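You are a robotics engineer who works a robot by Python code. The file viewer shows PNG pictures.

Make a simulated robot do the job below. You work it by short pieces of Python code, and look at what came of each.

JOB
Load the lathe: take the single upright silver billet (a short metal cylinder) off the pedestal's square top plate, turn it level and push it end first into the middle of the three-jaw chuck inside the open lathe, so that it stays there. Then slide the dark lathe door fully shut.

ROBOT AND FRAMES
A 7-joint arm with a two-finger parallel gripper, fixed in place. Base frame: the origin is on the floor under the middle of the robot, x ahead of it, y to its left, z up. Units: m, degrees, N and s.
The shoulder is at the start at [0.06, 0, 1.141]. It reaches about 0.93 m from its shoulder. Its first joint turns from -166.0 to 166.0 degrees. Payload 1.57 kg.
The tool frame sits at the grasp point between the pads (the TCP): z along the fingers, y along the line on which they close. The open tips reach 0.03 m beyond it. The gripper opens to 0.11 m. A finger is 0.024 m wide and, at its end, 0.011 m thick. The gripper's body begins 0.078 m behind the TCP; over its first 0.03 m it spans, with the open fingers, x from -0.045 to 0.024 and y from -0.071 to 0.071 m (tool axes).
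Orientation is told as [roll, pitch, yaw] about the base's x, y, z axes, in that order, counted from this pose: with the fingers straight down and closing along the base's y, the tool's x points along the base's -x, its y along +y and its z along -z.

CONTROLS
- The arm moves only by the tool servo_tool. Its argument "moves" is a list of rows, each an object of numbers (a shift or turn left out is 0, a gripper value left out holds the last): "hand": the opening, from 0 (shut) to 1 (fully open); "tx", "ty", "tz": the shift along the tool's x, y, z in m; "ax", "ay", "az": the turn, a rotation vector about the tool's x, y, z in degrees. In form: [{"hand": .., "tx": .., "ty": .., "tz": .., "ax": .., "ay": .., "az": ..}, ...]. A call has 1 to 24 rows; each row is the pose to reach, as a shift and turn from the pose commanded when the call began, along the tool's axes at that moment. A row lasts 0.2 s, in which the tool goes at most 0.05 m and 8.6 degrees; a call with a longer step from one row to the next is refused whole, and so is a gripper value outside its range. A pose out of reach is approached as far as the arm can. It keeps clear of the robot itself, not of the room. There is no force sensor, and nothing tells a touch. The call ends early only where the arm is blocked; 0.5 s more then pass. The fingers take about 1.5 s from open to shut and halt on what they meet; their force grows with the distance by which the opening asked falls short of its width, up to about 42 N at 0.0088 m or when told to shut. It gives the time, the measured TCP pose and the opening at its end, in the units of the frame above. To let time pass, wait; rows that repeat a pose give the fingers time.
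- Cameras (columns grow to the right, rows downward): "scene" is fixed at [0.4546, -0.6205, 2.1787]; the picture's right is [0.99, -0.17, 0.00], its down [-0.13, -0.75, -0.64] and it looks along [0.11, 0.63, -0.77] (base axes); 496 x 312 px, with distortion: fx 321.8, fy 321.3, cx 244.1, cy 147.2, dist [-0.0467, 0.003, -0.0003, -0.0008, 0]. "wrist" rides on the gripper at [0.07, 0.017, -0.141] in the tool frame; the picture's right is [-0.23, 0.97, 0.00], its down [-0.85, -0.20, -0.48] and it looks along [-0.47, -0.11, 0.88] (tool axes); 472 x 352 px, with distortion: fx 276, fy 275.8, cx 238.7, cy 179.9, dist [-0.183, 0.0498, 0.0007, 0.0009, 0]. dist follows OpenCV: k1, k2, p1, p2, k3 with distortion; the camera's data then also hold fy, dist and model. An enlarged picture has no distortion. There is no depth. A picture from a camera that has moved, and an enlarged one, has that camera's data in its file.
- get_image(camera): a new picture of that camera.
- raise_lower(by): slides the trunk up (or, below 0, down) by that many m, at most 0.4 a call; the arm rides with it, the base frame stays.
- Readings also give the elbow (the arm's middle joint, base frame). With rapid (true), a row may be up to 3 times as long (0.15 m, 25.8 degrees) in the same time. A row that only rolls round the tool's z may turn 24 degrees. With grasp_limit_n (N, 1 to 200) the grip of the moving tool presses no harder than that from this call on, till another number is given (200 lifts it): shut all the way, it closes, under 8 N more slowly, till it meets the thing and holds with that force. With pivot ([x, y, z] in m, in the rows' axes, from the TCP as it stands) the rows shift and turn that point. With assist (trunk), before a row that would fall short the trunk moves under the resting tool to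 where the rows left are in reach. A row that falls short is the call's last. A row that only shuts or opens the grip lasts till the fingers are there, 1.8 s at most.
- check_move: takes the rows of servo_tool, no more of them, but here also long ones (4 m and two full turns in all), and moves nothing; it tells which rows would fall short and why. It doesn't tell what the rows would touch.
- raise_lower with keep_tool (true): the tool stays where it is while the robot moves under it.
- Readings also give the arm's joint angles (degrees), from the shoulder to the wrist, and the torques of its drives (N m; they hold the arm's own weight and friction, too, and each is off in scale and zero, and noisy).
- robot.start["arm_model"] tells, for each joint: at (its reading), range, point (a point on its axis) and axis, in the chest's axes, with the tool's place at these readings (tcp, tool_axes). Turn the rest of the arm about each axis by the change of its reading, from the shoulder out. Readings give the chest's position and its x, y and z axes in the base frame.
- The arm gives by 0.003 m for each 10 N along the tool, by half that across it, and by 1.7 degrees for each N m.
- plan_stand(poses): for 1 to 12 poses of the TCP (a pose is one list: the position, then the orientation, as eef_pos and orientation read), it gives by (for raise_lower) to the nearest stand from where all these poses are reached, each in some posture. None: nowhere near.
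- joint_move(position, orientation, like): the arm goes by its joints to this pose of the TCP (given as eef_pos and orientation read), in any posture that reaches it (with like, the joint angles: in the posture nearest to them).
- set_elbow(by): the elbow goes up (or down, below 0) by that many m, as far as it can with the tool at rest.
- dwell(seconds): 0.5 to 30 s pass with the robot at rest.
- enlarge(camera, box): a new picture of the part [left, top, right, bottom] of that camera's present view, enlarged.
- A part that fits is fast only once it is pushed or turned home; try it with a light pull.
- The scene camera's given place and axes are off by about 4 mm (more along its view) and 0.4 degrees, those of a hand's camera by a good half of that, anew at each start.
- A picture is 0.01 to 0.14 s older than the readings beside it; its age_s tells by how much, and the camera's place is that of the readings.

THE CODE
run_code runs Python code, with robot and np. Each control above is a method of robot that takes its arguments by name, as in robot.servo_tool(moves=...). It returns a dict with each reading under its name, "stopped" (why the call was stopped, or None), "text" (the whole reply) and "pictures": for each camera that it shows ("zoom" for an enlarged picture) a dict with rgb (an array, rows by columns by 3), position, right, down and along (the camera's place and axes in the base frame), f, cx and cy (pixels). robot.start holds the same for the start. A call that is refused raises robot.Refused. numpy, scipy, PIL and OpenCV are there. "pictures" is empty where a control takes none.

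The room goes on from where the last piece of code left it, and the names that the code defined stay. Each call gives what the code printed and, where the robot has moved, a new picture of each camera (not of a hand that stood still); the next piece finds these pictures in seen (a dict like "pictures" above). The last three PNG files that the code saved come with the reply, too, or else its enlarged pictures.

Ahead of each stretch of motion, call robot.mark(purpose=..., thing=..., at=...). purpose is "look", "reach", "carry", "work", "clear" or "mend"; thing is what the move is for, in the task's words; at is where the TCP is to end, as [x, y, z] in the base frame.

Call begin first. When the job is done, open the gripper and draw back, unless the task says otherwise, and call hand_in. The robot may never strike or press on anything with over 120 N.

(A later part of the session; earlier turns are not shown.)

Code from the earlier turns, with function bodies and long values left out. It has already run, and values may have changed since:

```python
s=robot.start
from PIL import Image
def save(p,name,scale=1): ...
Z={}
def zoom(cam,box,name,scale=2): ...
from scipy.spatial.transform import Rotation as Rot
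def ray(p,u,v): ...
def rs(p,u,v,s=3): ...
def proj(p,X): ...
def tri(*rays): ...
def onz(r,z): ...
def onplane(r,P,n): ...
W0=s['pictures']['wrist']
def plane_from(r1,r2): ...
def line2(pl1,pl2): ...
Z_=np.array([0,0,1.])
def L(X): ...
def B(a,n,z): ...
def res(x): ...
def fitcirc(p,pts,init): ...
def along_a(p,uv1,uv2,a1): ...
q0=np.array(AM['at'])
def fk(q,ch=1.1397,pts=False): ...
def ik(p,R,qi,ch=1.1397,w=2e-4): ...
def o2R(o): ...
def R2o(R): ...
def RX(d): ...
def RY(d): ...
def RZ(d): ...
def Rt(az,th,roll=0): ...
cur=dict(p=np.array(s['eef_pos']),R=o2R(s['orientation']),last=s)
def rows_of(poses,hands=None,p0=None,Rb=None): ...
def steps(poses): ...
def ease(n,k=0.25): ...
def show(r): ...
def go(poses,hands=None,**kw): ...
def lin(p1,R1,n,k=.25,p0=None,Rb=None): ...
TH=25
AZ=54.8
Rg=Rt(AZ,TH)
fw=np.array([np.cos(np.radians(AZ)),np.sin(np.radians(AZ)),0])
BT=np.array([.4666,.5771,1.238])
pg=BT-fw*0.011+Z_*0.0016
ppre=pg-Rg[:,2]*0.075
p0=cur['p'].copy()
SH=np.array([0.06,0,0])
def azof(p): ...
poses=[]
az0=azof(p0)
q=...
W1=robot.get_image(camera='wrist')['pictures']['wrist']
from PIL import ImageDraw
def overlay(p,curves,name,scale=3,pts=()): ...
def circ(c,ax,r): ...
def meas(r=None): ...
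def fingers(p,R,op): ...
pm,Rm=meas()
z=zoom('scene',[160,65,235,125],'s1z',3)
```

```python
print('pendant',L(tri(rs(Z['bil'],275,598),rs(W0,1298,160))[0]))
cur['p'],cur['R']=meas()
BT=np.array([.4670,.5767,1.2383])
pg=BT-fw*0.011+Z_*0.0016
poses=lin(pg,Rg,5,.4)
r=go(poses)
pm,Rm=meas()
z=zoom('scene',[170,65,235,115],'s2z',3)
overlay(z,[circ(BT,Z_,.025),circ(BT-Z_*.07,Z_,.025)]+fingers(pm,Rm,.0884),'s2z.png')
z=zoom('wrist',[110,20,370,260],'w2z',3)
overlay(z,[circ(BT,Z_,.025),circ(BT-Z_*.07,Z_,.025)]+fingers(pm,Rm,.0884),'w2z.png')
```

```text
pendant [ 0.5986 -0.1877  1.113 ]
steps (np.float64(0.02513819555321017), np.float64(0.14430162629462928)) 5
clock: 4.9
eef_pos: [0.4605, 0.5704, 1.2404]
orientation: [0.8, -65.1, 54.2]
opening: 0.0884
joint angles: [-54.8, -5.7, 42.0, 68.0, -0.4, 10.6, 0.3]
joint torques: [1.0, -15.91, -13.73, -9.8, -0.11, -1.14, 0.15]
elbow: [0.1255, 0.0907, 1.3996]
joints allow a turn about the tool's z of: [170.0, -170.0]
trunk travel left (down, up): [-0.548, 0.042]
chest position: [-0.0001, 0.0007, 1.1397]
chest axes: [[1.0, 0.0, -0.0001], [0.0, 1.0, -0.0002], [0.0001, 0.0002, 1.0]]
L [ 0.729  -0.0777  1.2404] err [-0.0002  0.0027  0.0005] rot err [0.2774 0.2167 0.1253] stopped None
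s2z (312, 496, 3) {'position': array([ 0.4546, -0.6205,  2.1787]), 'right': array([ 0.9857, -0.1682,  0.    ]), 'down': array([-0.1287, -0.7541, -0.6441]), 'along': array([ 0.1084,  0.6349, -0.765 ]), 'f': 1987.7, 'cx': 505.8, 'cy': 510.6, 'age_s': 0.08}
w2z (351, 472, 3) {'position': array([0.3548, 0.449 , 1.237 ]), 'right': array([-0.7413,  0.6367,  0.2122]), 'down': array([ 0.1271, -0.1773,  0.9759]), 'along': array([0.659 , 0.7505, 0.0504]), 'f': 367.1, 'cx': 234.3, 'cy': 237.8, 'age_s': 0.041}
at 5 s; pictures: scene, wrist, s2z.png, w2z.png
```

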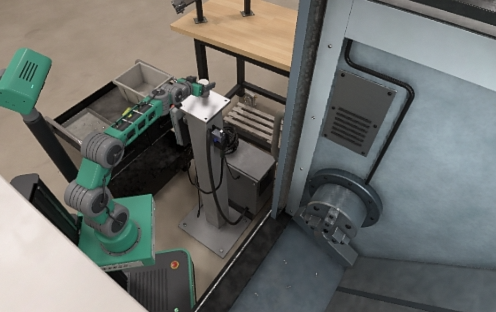

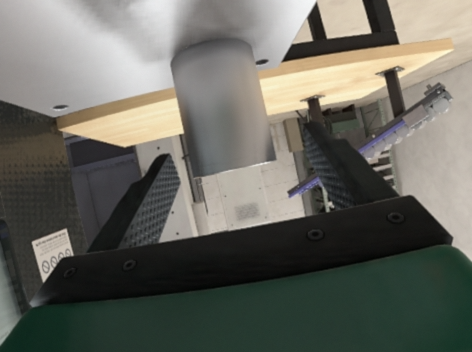

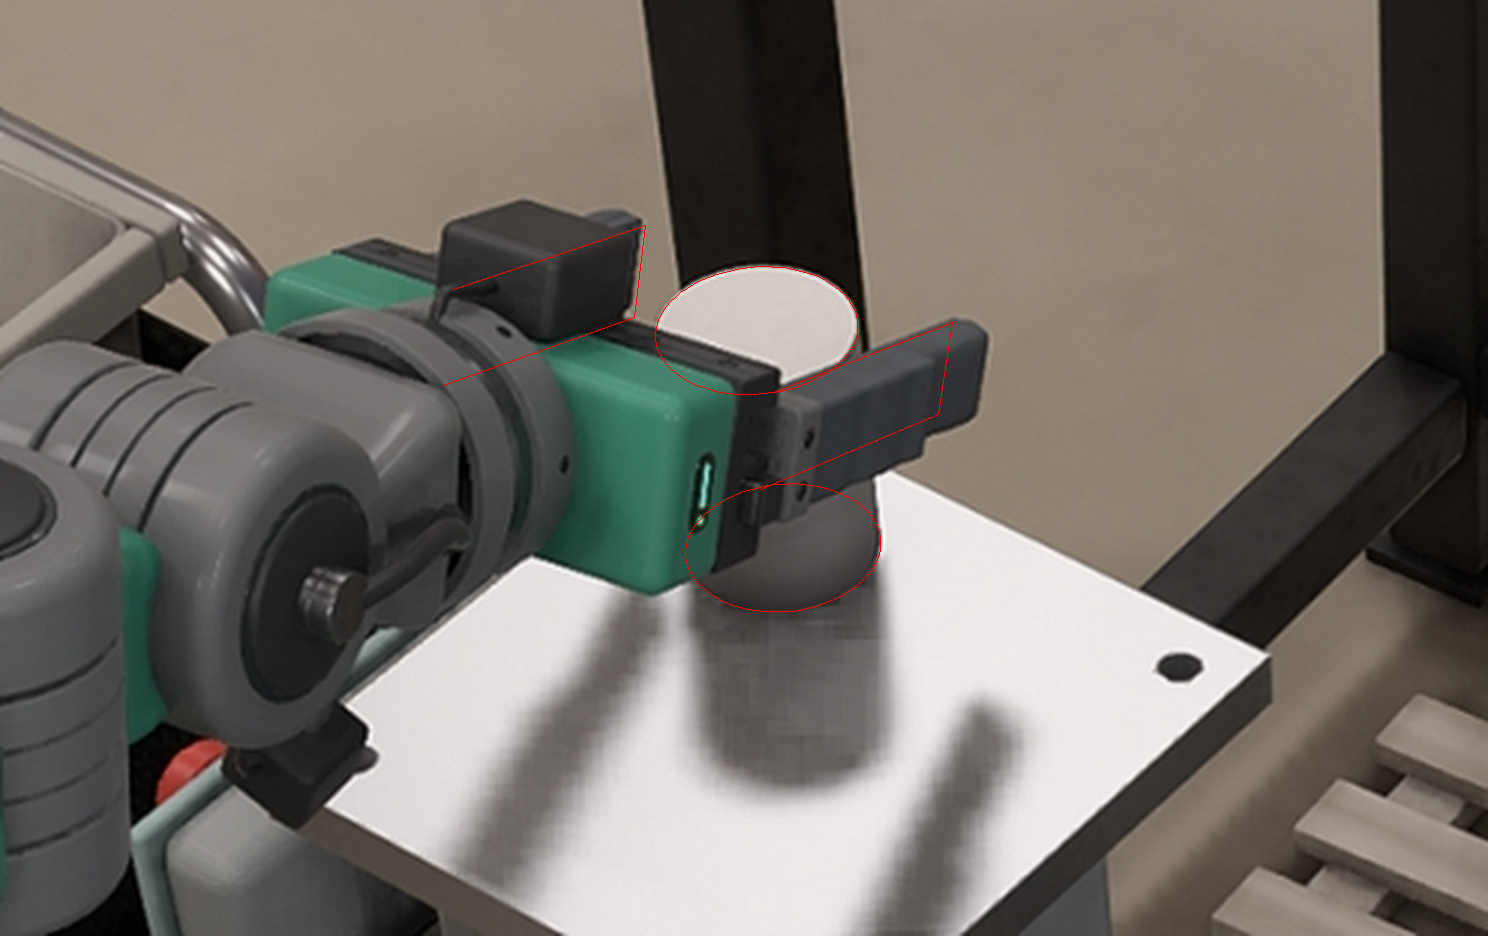

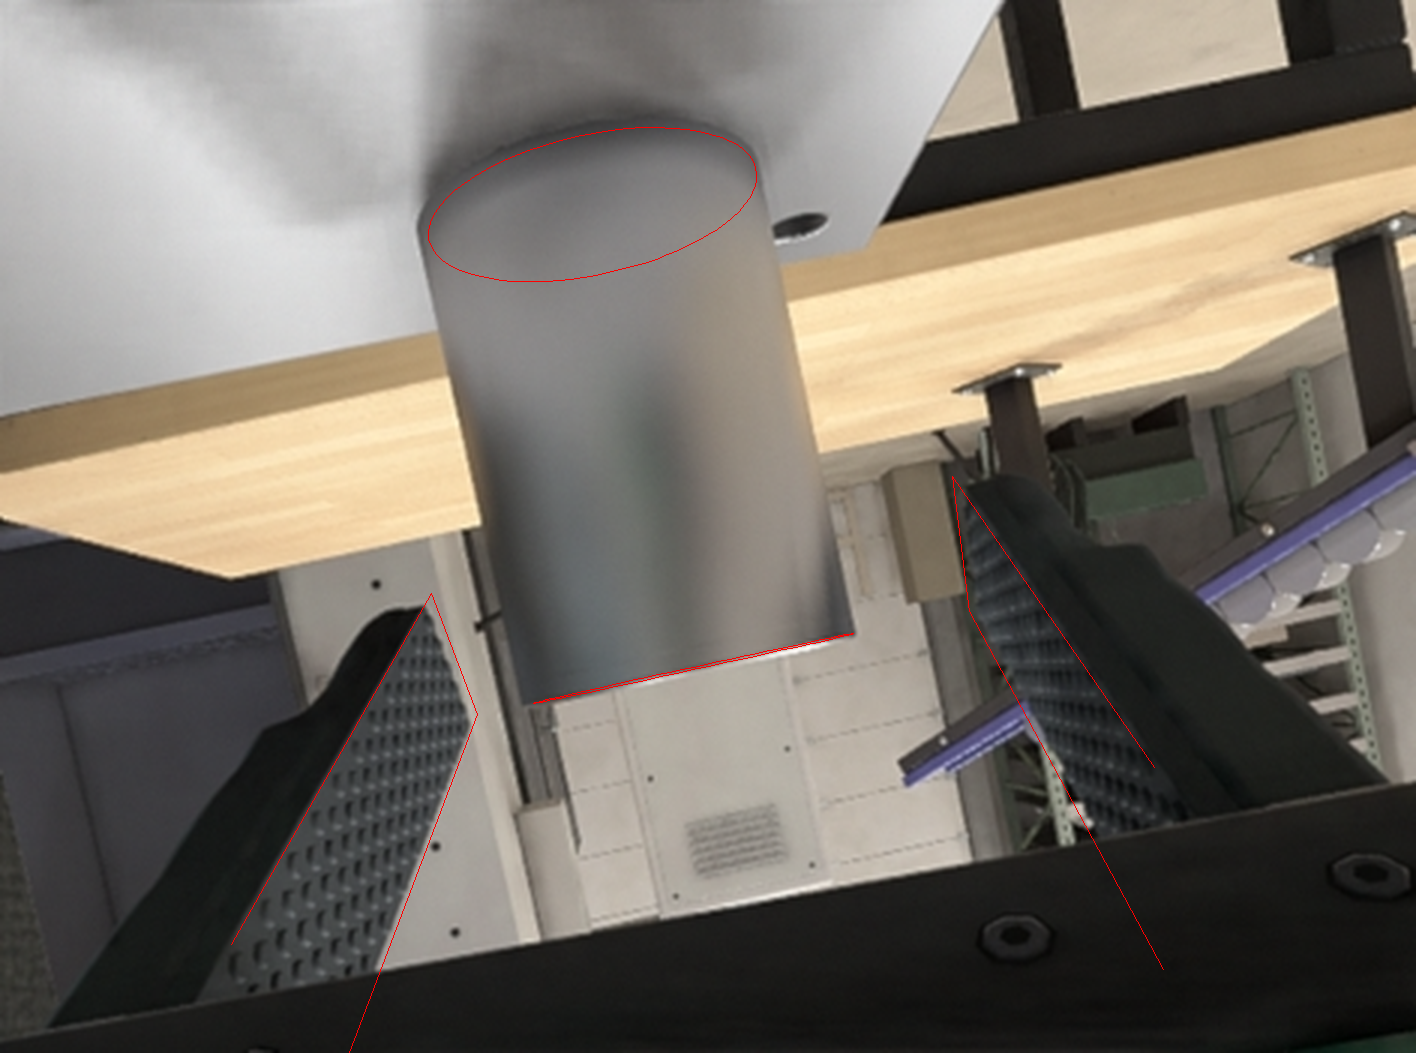

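```python
p1=cur['p']+cur['R']@[0,-0.0022,0]-Z_*0.0007
r=go([(p1,Rg),(p1,Rg)],hands=[0.7,0.0])
pm,Rm=meas()
z=zoom('wrist',[110,20,370,260],'w3z',3)
overlay(z,[circ(BT,Z_,.025),circ(BT-Z_*.07,Z_,.025)]+fingers(pm,Rm,r['opening']),'w3z.png')
z=zoom('scene',[170,65,235,115],'s3z',3)
overlay(z,[circ(BT,Z_,.025),circ(BT-Z_*.07,Z_,.025)]+fingers(pm,Rm,r['opening']),'s3z.png')
```

```text
steps (np.float64(0.00230867927612301), np.float64(3.268739304197665e-15)) 2
clock: 6.5
eef_pos: [0.4595, 0.5682, 1.2391]
orientation: [0.7, -65.1, 54.5]
opening: 0.0502
joint angles: [-54.5, -5.7, 42.2, 68.2, -0.7, 10.3, 0.1]
joint torques: [0.47, -15.31, -13.97, -9.99, -0.05, -1.05, 0.18]
elbow: [0.1228, 0.0872, 1.4009]
joints allow a turn about the tool's z of: [170.0, -170.0]
trunk travel left (down, up): [-0.548, 0.042]
chest position: [-0.0001, 0.0005, 1.1397]
chest axes: [[1.0, 0.0, 0.0], [0.0, 1.0, -0.0001], [0.0, 0.0001, 1.0]]
L [ 0.7267 -0.0769  1.2391] err [-0.003   0.0018 -0.0001] rot err [0.2524 0.183  0.3347] stopped None
w3z (351, 472, 3) {'position': array([0.3569, 0.4484, 1.2352]), 'right': array([-0.7422,  0.6363,  0.2106]), 'down': array([ 0.1253, -0.1769,  0.9762]), 'along': array([0.6584, 0.7509, 0.0516]), 'f': 367.1, 'cx': 234.3, 'cy': 237.8, 'age_s': 0.044}
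s3z (312, 496, 3) {'position': array([ 0.4546, -0.6205,  2.1787]), 'right': array([ 0.9857, -0.1682,  0.    ]), 'down': array([-0.1287, -0.7541, -0.6441]), 'along': array([ 0.1084,  0.6349, -0.765 ]), 'f': 1987.7, 'cx': 505.8, 'cy': 510.6, 'age_s': 0.083}
at 7 s; pictures: scene, wrist, w3z.png, s3z.png
```

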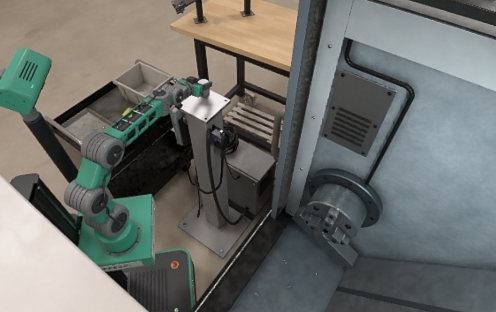

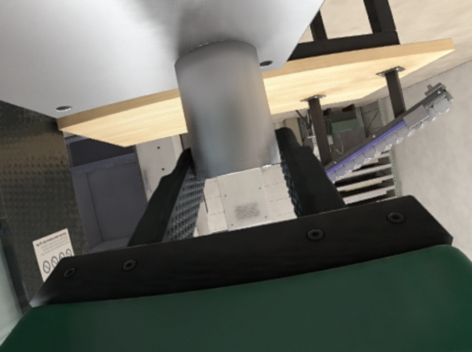

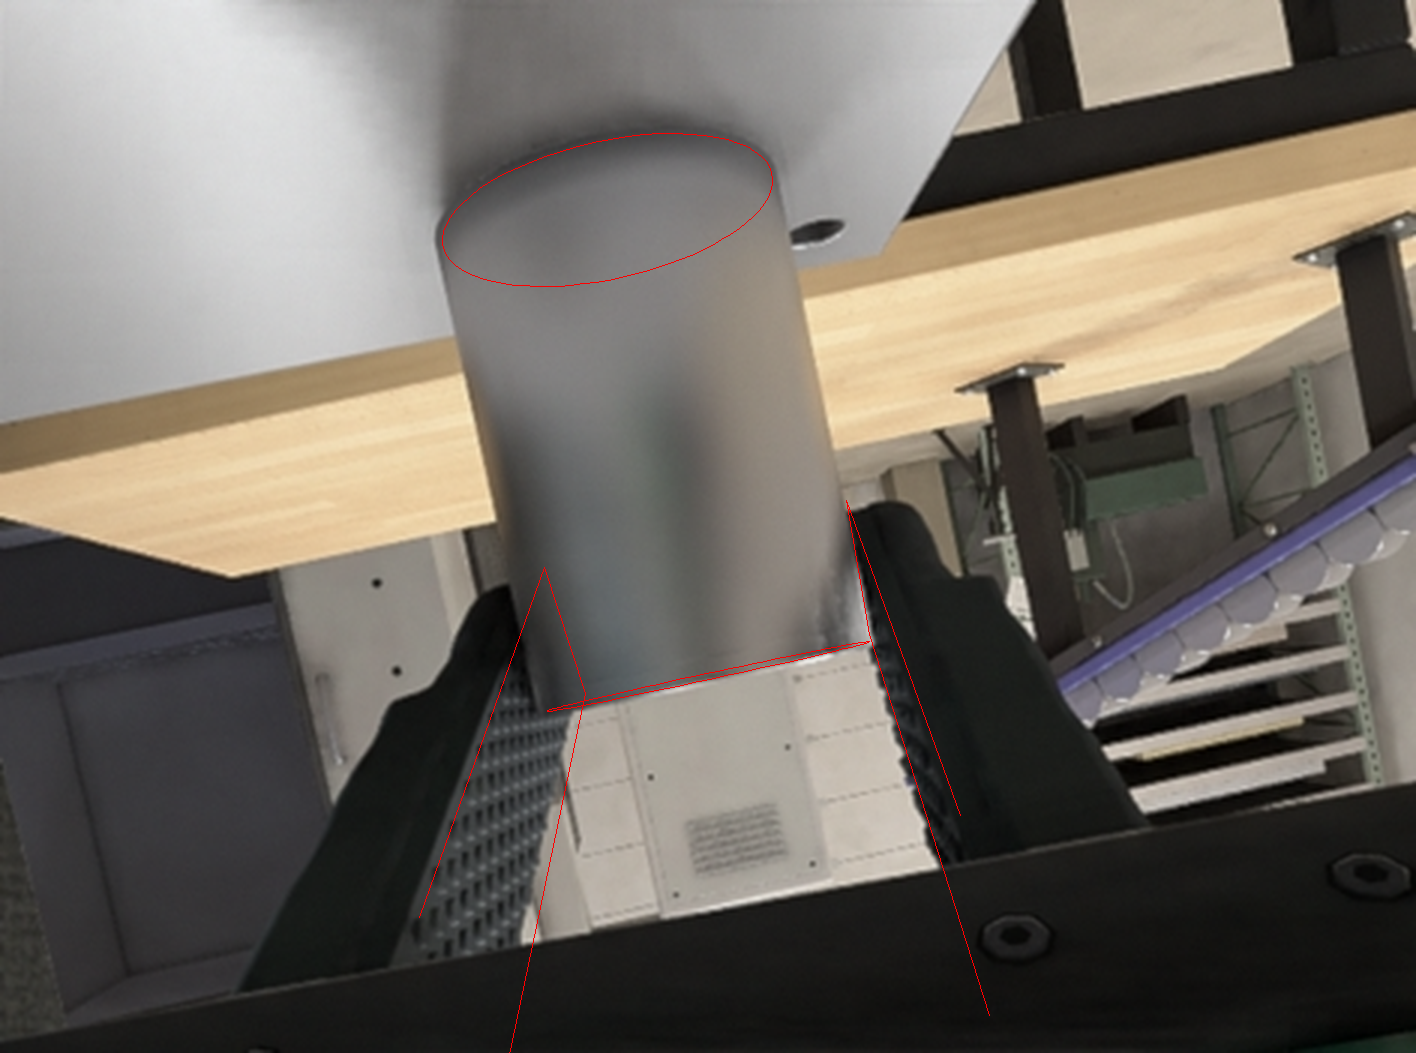

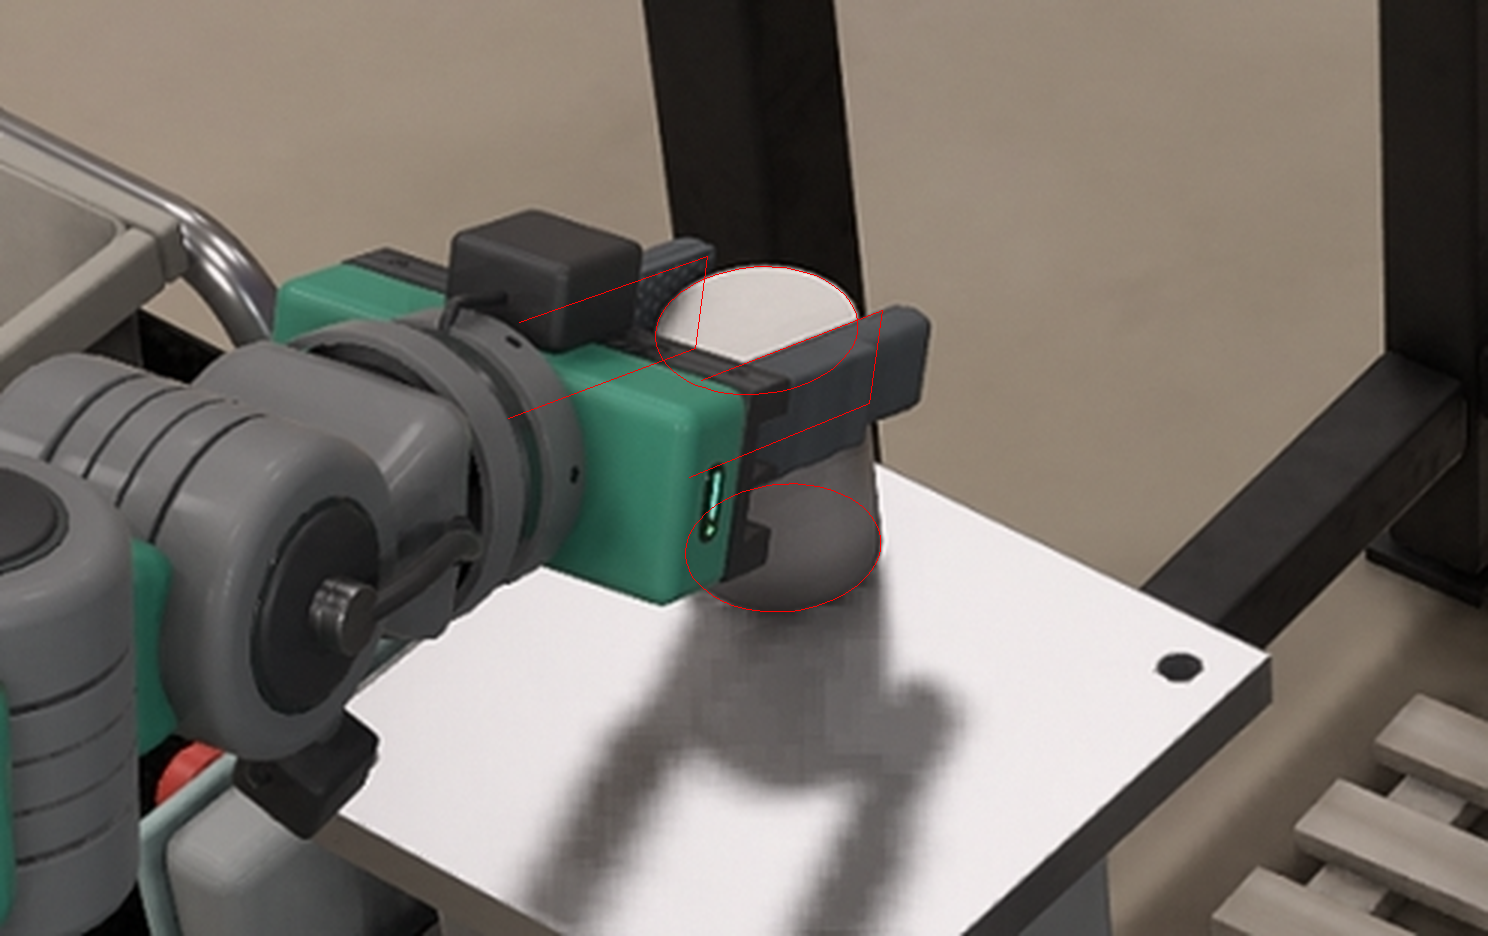

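```python
def tcp_from_cam(w):
    Rc=np.array([w['right'],w['down'],w['along']]).T
    return np.array(w['position']),Rc
CAMP=np.array([0.07,0.017,-0.141])
for nm,w,rr in(('0',W0,s),('1',W1,None),('2',Z['w2z'],None),('3',Z['w3z'],r)):
    print(nm,np.array(w['position'])-(Rg if nm!='0' else o2R(s['orientation']))@CAMP)
print(cur['p'],fk(r['joint angles'])[0])
Gp=cur['p'].copy()
bil_rear=Rg.T@(BT-Gp);bil_rear[1]=0;bil_ax=Rg.T@(-Z_);print(bil_rear,bil_ax)
def cloud(p,R,billet=True,op=0.05):
    P=[]
    if billet:
        for d_ in(0,.035,.07): P+=list(circ(bil_rear+bil_ax*d_,bil_ax,.0255)[::6])
    for x in(-.045,.024):
        for y in(-.071,0,.071):
            for z in(-.078,-.11,-.15): P.append([x,y,z])
    for x in(-.012,.012):
        for y in(-op/2-.013,-op/2,op/2,op/2+.013):
            for z in(-.07,-.03,0,.03): P.append([x,y,z])
    for dx in(-.025,.025):
        for dy in(-.025,.025):
            for dz in(-.035,.015): P.append(CAMP+[dx,dy,dz])
    P+=list(circ(np.array([0,0,-.243]),[0,0,1],.06)[::9])
    return np.array(P,float)@R.T+p
BOX=dict(ped=([.598,-.13,0],[.78,.05,1.168]),brk=([.58,0,0],[.76,.13,1.11]),pend=([.59,-.22,0],[.80,-.13,1.13]),door=([.593,.42,.7],[1.4,.45,2]),hdl=([.63,.335,1.05],[.71,.42,1.38]),wall=([-1,.41,.7],[-.103,.445,2]),chuck=([.49,.595,.94],[.7,.80,1.16]))
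def clear(poses,**k):
    out={}
    for nm,(lo,hi) in BOX.items():
        ds=[]
        for p,R in poses:
            X=L(cloud(p,R,**k));ds.append(np.linalg.norm(np.maximum(0,np.maximum(np.array(lo)-X,X-np.array(hi))),axis=1).min())
        out[nm]=(round(min(ds),3),int(np.argmin(ds)))
        if nm=='ped': print('ped',np.round(ds,3))
    return out
def sm(x): x=np.clip(x,0,1);return x*x*(3-2*x)
def pol(az,rad,z): return SH+np.array([rad*np.cos(np.radians(az)),rad*np.sin(np.radians(az)),z])
az1=azof(Gp);r1=np.linalg.norm((Gp-SH)[:2])
n=24;poses=[]
U=np.r_[0,ease(23,.17)]
for i,u in enumerate(U):
    az=az1+(-6-az1)*u
    rad=r1+(0.55-r1)*sm(u/.55)+0.02*sm((u-.8)/.2)
    z=Gp[2]+0.045*sm((i+1)/5)+(1.12-Gp[2]-.045)*sm((u-.2)/.8)
    roll=90*u
    R=Rt(0,TH,roll);off=np.degrees(np.arctan2(R[1,2],R[0,2]))
    poses.append((pol(az,rad,z),Rt(az-off+(AZ-az1)*(1-u),TH,roll)))
print(steps(poses),clear(poses))
q=r['joint angles']
for p,R in poses:
    q,e,er=ik(p,R,q);print(L(p),q.round(0),round(e,4))
print(robot.check_move(moves=rows_of(poses))['text'])
pe,Re=poses[-1]
RCT=o2R(s['orientation']).T@np.array([W0['right'],W0['down'],W0['along']]).T
def wcam(p,R):
    w=dict(W0);w['position']=p+R@CAMP;M=R@RCT;w['right'],w['down'],w['along']=M.T;return w
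print(proj(wcam(pe,Re),[B(.494,.697,1.05),B(.494,.645,1.025),B(.494,.75,1.025),B(.494,.697,1.105),B(.537,.697,1.05)]))
```

```text
0 [0.2866 0.2481 1.3937]
1 [0.4222 0.5097 1.2712]
2 [0.4594 0.5678 1.2409]
3 [0.4615 0.5672 1.2391]
[0.4625 0.5664 1.2392] [0.4605 0.5679 1.2383]
[-0.0038  0.      0.0103] [0.9063 0.     0.4226]
ped [0.005 0.016 0.028 0.039 0.042 0.041 0.048 0.057 0.07  0.086 0.105 0.126 0.15  0.163 0.175 0.192 0.212 0.235 0.259 0.284 0.305 0.321 0.331 0.334]
(np.float64(0.04077859305866326), np.float64(7.1023180867002145)) {'ped': (np.float64(0.005), 0), 'brk': (np.float64(0.081), 0), 'pend': (np.float64(0.052), 0), 'door': (np.float64(0.056), 17), 'hdl': (np.float64(0.048), 15), 'wall': (np.float64(0.315), 23), 'chuck': (np.float64(0.092), 23)}
[ 0.7275 -0.0735  1.2439] [-54.  -6.  42.  68.  -0.  11.  -0.] 0.0
[ 0.7283 -0.0687  1.255 ] [-54.  -6.  41.  67.  -0.  13.   1.] 0.0
[ 0.7296 -0.0539  1.2684] [-53.  -6.  40.  66.  -0.  14.   3.] 0.0
[ 0.7287 -0.0291  1.2795] [-51.  -7.  40.  67.  -0.  15.   6.] 0.0
[0.7219 0.0055 1.2842] [-48.  -9.  40.  68.  -0.  15.  11.] 0.0
[0.7078 0.0432 1.2842] [-45. -13.  41.  72.  -0.  14.  16.] 0.0
[0.6883 0.079  1.2841] [-42. -17.  42.  76.  -0.  13.  21.] 0.0
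[0.6652 0.1124 1.2812] [-38. -22.  43.  81.  -0.  11.  26.] 0.0
[0.6401 0.1434 1.2747] [-35. -27.  45.  86.  -0.   8.  31.] 0.0
[0.6147 0.172  1.2653] [-32. -32.  46.  91.  -0.   5.  36.] 0.0
[0.5906 0.1989 1.2534] [-29. -36.  47.  96.  -0.   2.  41.] 0.0
[0.5693 0.225  1.2397] [-26. -39.  49. 100.  -0.  -2.  45.] 0.0
[0.5521 0.2513 1.2246] [-23. -40.  51. 103.  -0.  -7.  50.] 0.0
[0.539  0.2788 1.2087] [-19. -40.  53. 104.  -0. -11.  55.] 0.0
[0.5252 0.306  1.1926] [-16. -40.  55. 105.  -0. -17.  59.] 0.0
[0.5098 0.3323 1.1768] [-13. -40.  57. 106.  -0. -22.  64.] 0.0
[0.4931 0.3577 1.1619] [-10. -39.  59. 106.  -0. -27.  68.] 0.0
[0.4749 0.3822 1.1485] [ -7. -38.  62. 106.  -0. -32.  73.] 0.0
[0.457  0.4071 1.137 ] [ -4. -36.  64. 105.  -0. -37.  77.] 0.0
[0.441  0.4342 1.1281] [ -0. -33.  66. 103.  -0. -41.  81.] 0.0
[0.4257 0.4584 1.1227] [  2. -31.  68. 100.  -0. -45.  85.] 0.0
[0.4129 0.4743 1.1205] [  4. -30.  69.  99.   0. -47.  88.] 0.0
[0.4042 0.4828 1.12  ] [  6. -29.  69.  98.   0. -48.  89.] 0.0
[0.4011 0.4854 1.12  ] [  6. -29.  69.  98.   0. -48.  90.] 0.0
every row is in reach
[[199.8718 148.5432]
 [169.6198 141.5922]
 [194.2477 160.8979]
 [237.508  140.1021]
 [195.7321 121.0444]]
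at 7 s; pictures: scene, wrist
```

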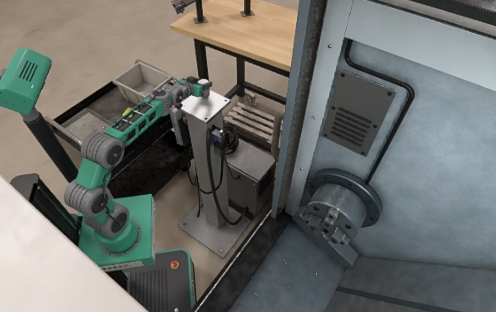

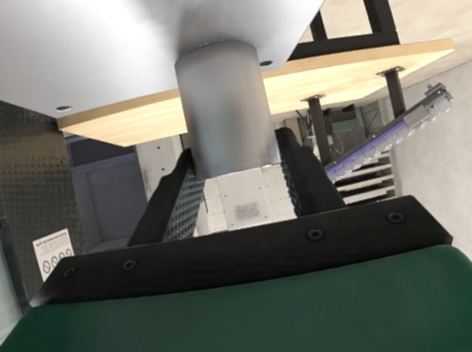

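```python
CH=[B(.494,.697,1.05),B(.494,.645,1.025),B(.494,.75,1.025),B(.494,.697,1.105),B(.537,.697,1.05)]
for a,n_,z,azf in[(.38,.55,1.15,-45),(.38,.55,1.15,-38),(.38,.53,1.17,-38),(.37,.57,1.16,-40)]:
    print(a,n_,z,azf,proj(wcam(B(a,n_,z),Rt(azf,TH,90)),CH).round(0).tolist())
pe=B(.375,.55,1.165);aze=azof(pe);re=np.linalg.norm((pe-SH)[:2])
poses=[]
for i,u in enumerate(U):
    az=az1+(aze-az1)*u
    rad=r1+(0.54-r1)*sm(u/.5)+(re-.54)*sm((u-.68)/.32)
    z=Gp[2]+0.045*sm((i+1)/5)+(pe[2]-Gp[2]-.045)*sm((u-.2)/.8)
    roll=90*u
    R=Rt(0,TH,roll);off=np.degrees(np.arctan2(R[1,2],R[0,2]))
    poses.append((pol(az,rad,z),Rt(az-off+(AZ-az1)*(1-u)-2*u,TH,roll)))
print(steps(poses),clear(poses),aze)
print(robot.check_move(moves=rows_of(poses))['text'])
print(proj(wcam(*poses[-1]),CH))
```

```text
0.38 0.55 1.15 -45 [[147.0, 89.0], [104.0, 84.0], [146.0, 103.0], [191.0, 77.0], [141.0, 55.0]]
0.38 0.55 1.15 -38 [[154.0, 107.0], [112.0, 98.0], [153.0, 122.0], [197.0, 95.0], [149.0, 75.0]]
0.38 0.53 1.17 -38 [[146.0, 115.0], [107.0, 109.0], [146.0, 129.0], [186.0, 104.0], [142.0, 85.0]]
0.37 0.57 1.16 -40 [[136.0, 91.0], [89.0, 82.0], [137.0, 108.0], [180.0, 78.0], [131.0, 57.0]]
ped [0.005 0.016 0.028 0.039 0.042 0.043 0.052 0.065 0.082 0.103 0.125 0.151 0.178 0.189 0.204 0.223 0.245 0.27  0.293 0.32  0.347 0.366 0.377 0.38 ]
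(np.float64(0.0452687541322121), np.float64(7.411410615279836)) {'ped': (np.float64(0.005), 0), 'brk': (np.float64(0.081), 0), 'pend': (np.float64(0.052), 0), 'door': (np.float64(0.06), 16), 'hdl': (np.float64(0.06), 14), 'wall': (np.float64(0.305), 23), 'chuck': (np.float64(0.04), 21)} -11.766284716333994
every row is in reach
[[141.3233 103.9719]
 [ 98.8425  96.1401]
 [142.2597 119.4789]
 [183.6127  92.3039]
 [137.0603  72.2124]]
at 7 s; pictures: scene, wrist
```

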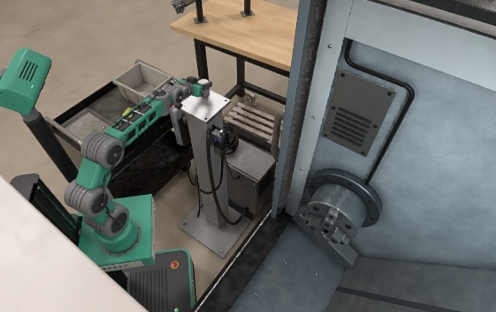

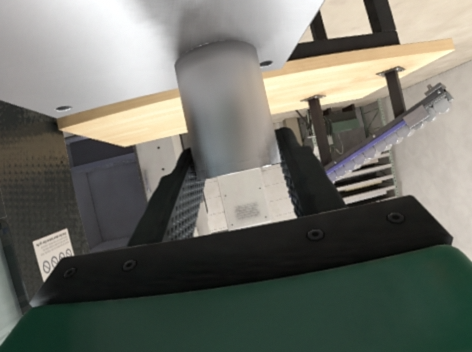

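```python
robot.mark(purpose='carry',thing='silver billet',at=B(.466,.685,1.05).round(4).tolist())
r=go(poses)
W4=robot.get_image(camera='wrist')['pictures']['wrist']
save(W4,'w4.png',3)
z=zoom('wrist',[40,10,240,170],'w4z',3)
z=zoom('scene',[230,170,370,270],'s4z',3)
```

```text
steps (np.float64(0.0452687541322121), np.float64(7.411410615279836)) 24
clock: 11.7
eef_pos: [0.6546, -0.1212, 1.1631]
orientation: [89.6, -0.1, -103.6]
opening: 0.0502
joint angles: [9.0, -24.1, 60.9, 93.7, 6.0, -39.8, 93.8]
joint torques: [0.14, -14.03, -15.44, -10.5, 0.16, -2.15, 0.31]
elbow: [0.1206, -0.0029, 1.3769]
joints allow a turn about the tool's z of: [70.0, -260.0]
trunk travel left (down, up): [-0.548, 0.042]
chest position: [0.0007, -0.0005, 1.131]
chest axes: [[1.0, 0.0, -0.0002], [0.0, 1.0, 0.0], [0.0002, 0.0, 1.0]]
L [0.3772 0.5486 1.1631] err [ 0.0005  0.0025 -0.0019] rot err [-0.0025  0.4123  0.1659] stopped None
w4z (351, 472, 3) {'position': array([ 0.5347, -0.0202,  1.1802]), 'right': array([-0.0462, -0.2186,  0.9748]), 'down': array([-0.6686, -0.7182, -0.1927]), 'along': array([ 0.7421, -0.6607, -0.113 ]), 'f': 506.0, 'cx': 450.4, 'cy': 369.0, 'age_s': 0.038}
s4z (312, 496, 3) {'position': array([ 0.4546, -0.6205,  2.1787]), 'right': array([ 0.9857, -0.1682,  0.    ]), 'down': array([-0.1287, -0.7541, -0.6441]), 'along': array([ 0.1084,  0.6349, -0.765 ]), 'f': 982.6, 'cx': 74.2, 'cy': -69.8, 'age_s': 0.044}
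at 12 s; pictures: scene, wrist, w4.png, w4z.png, s4z.png
```

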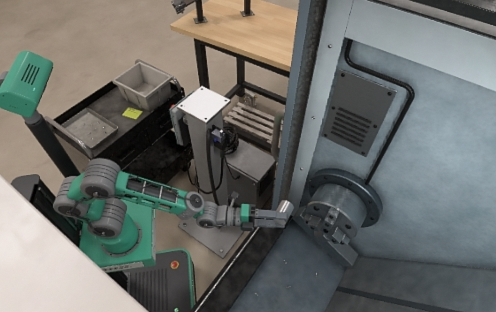

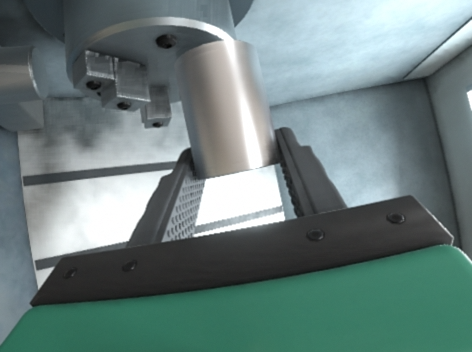

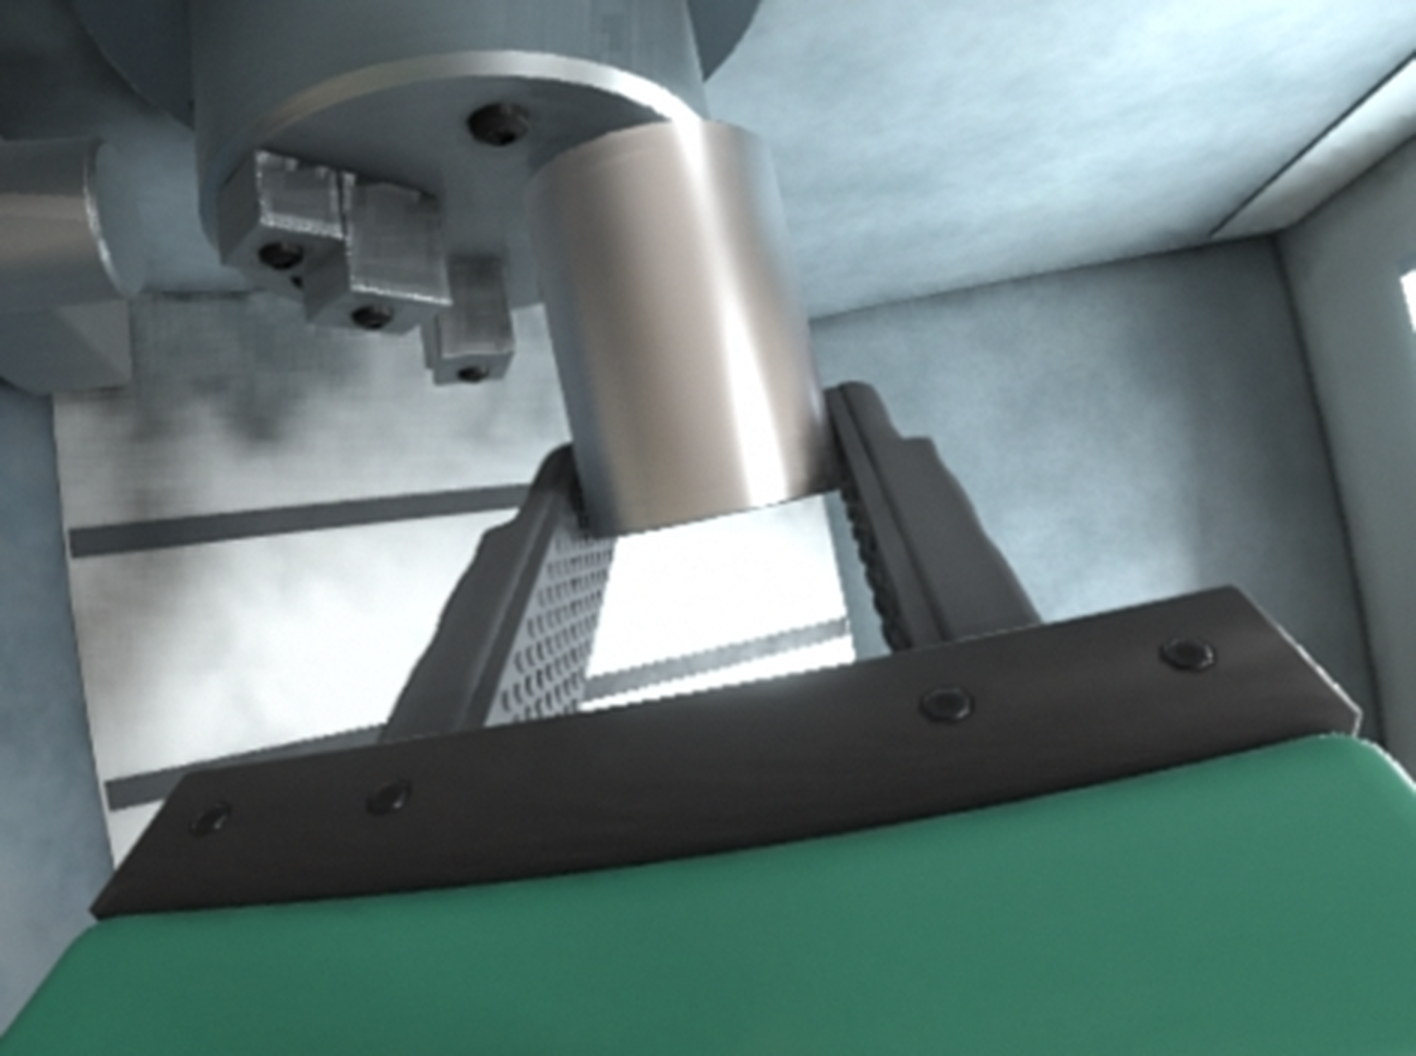

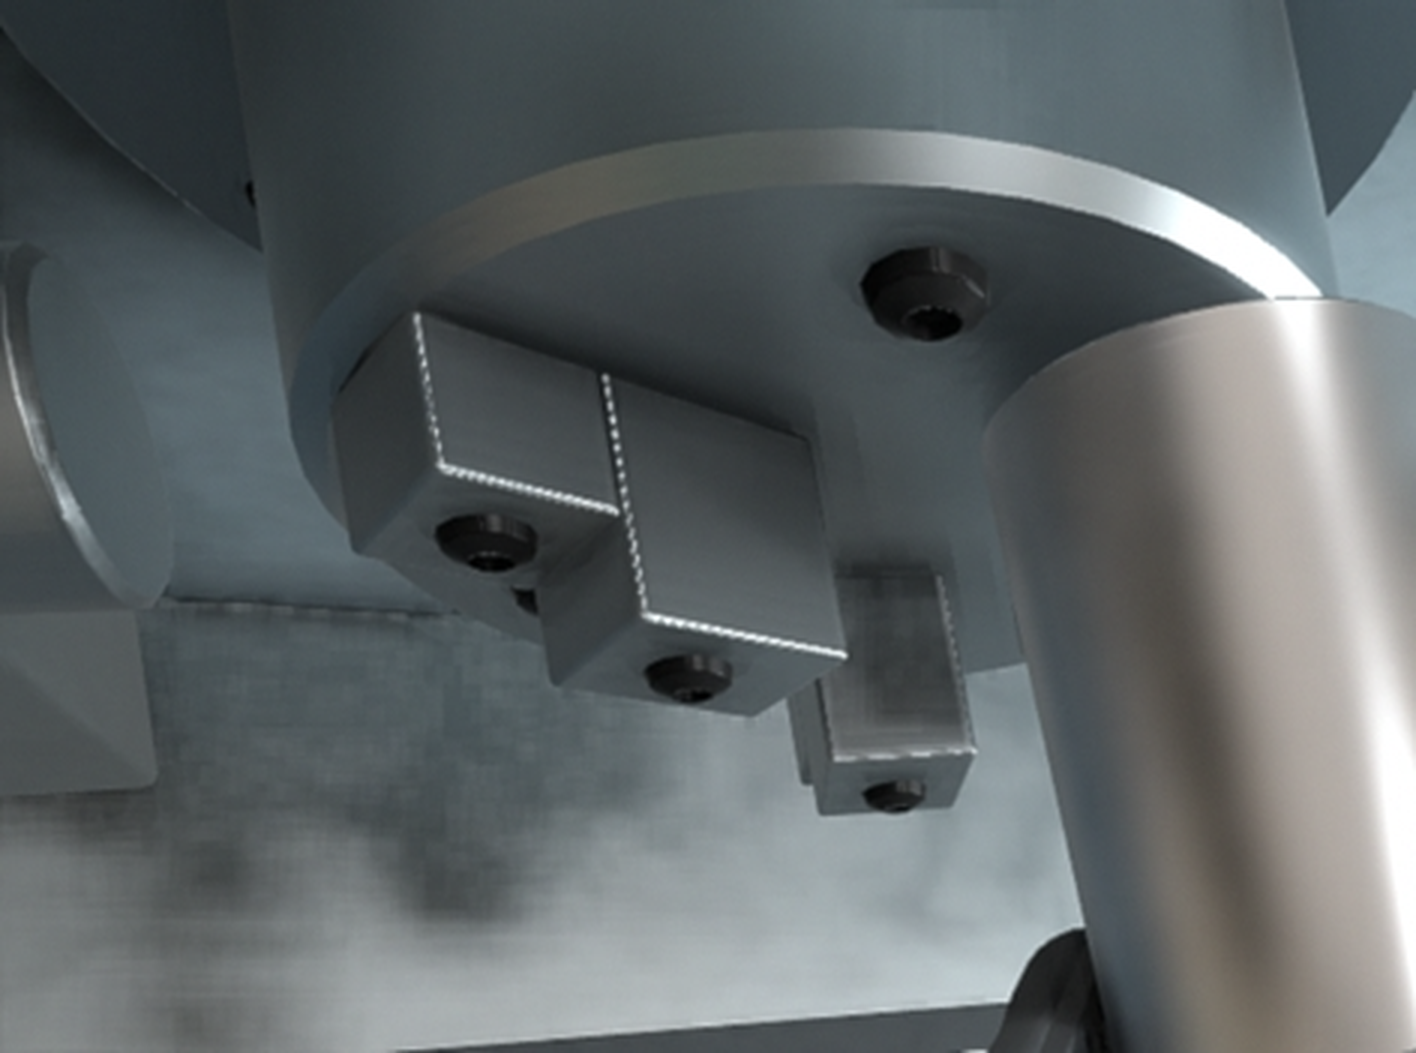

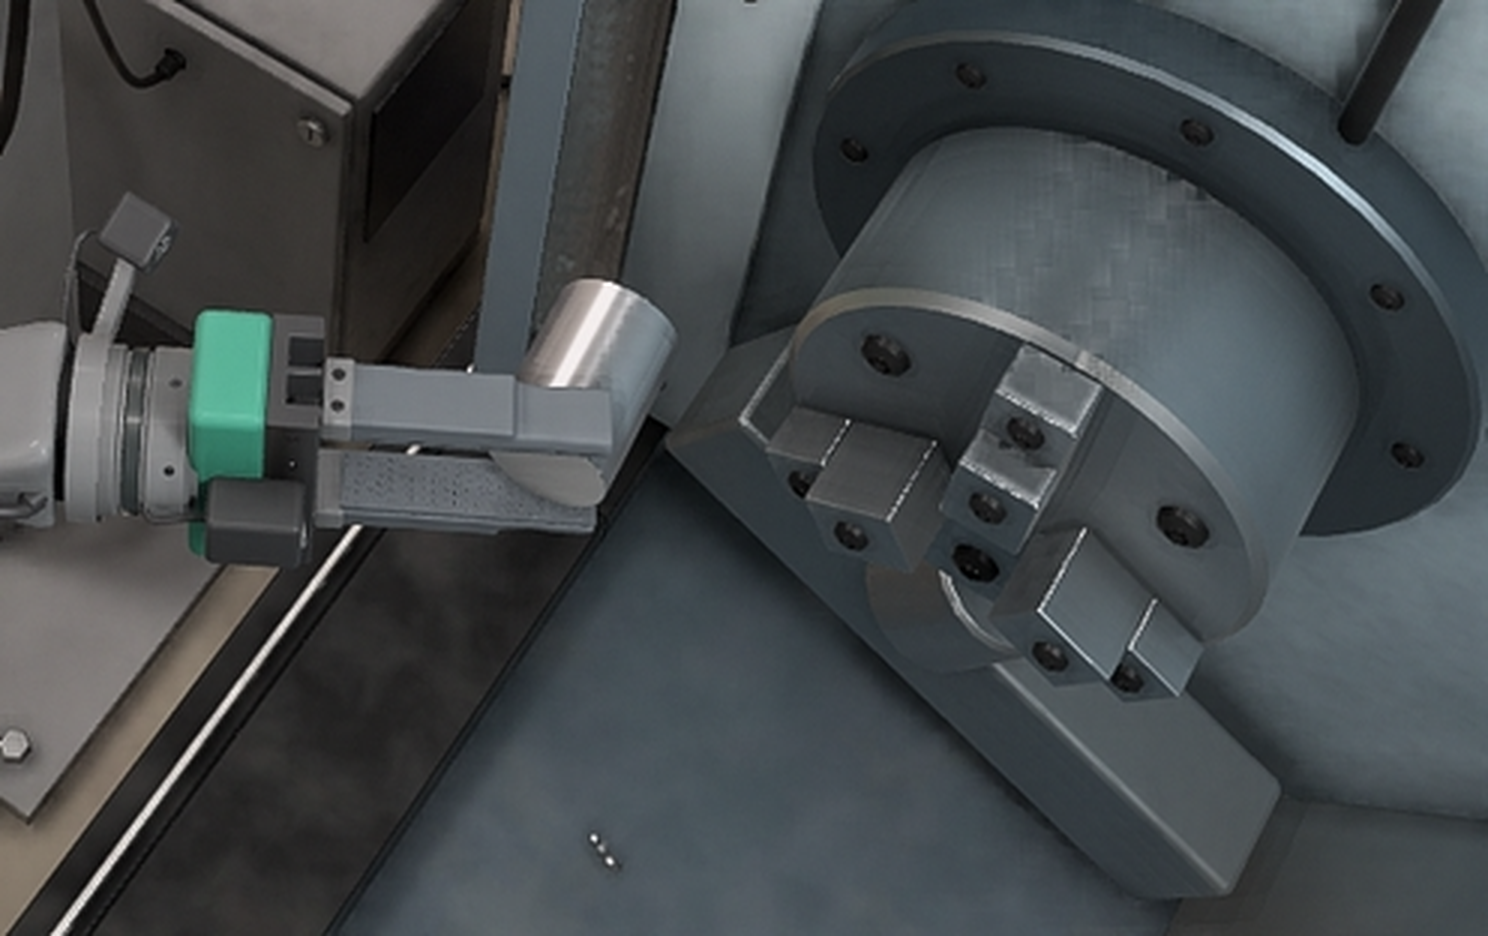

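```python
pairs=dict(Lin_top=((530,481),(846,656)),Lin_bot=((566,566),(750,715)),Lout=((392,443),(647,616)),Rin_top=((782,630),(974,751)),Rin_bot=((697,645),(833,758)),Rout=((895,747),(953,806)),Lin_face=((607,351),(808,438)),Rin_face=((857,496),(940,575)),Lout_face=((465,315),(605,375)),Lo2=((327,362),(441,466)),Lo2f=((378,291),(417,314)))
T={}
for k,(a,b) in pairs.items():
    X,e=tri(rs(Z['chk2'],*a),rs(Z['w4z'],*b));T[k]=L(X);print(k,L(X),e)
print('width',np.linalg.norm(T['Lin_top']-T['Lin_bot']),np.linalg.norm(T['Rin_top']-T['Rin_bot']))
pc=np.array(W4['position'])-cur['R']@CAMP;print('tcp by cam',L(pc),'cmd',L(cur['p']),'fk',L(fk(r['joint angles'],r['chest position'][2])[0]))
Rw=np.array([W4['right'],W4['down'],W4['along']]).T@RCT.T;print(np.degrees(Rot.from_matrix(Rw@cur['R'].T).as_rotvec()))
def bilc(p,R,r=.0255):
    c0=p+R@bil_rear;ax=R@bil_ax
    return [circ(c0,ax,r),circ(c0+ax*.07,ax,r)]
z=zoom('scene',[245,190,305,235],'s5z',3)
overlay(z,bilc(pc,cur['R'])+fingers(pc,cur['R'],.0502),'s5z.png')
z=zoom('wrist',[110,20,370,260],'w5z',3)
overlay(z,bilc(pc,cur['R'])+fingers(pc,cur['R'],.0502),'w5z.png')
```

```text
Lin_top [0.4841 0.6658 1.0698] [0.0006, 0.0006]
Lin_bot [0.4838 0.6812 1.0416] [0.0009, 0.0009]
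Lout [0.484  0.6313 1.0503] [0.0007, 0.0007]
Rin_top [0.4841 0.7328 1.0697] [0.0008, 0.0008]
Rin_bot [0.4839 0.7167 1.042 ] [0.0005, 0.0005]
Rout [0.4831 0.7672 1.0503] [0.0007, 0.0007]
Lin_face [0.5272 0.6653 1.0698] [0.0002, 0.0002]
Rin_face [0.5272 0.7327 1.069 ] [0.0006, 0.0006]
Lout_face [0.5261 0.6297 1.0508] [0.0006, 0.0006]
Lo2 [0.5023 0.6053 1.0352] [0.0008, 0.0008]
Lo2f [0.5281 0.6064 1.0345] [0.0009, 0.0009]
width 0.0321560101545359 0.0319766706430325
tcp by cam [0.3771 0.5492 1.1632] cmd [0.375 0.55  1.165] fk [0.3768 0.5498 1.1627]
[-0.1368  0.4997  0.0895]
s5z (312, 496, 3) {'position': array([ 0.4546, -0.6205,  2.1787]), 'right': array([ 0.9857, -0.1682,  0.    ]), 'down': array([-0.1287, -0.7541, -0.6441]), 'along': array([ 0.1084,  0.6349, -0.765 ]), 'f': 2200.8, 'cx': 35.3, 'cy': -293.5, 'age_s': 0.044}
w5z (351, 472, 3) {'position': array([ 0.5347, -0.0202,  1.1802]), 'right': array([-0.0462, -0.2186,  0.9748]), 'down': array([-0.6686, -0.7182, -0.1927]), 'along': array([ 0.7421, -0.6607, -0.113 ]), 'f': 367.1, 'cx': 234.3, 'cy': 237.8, 'age_s': 0.038}
at 12 s; pictures: s5z.png, w5z.png
```

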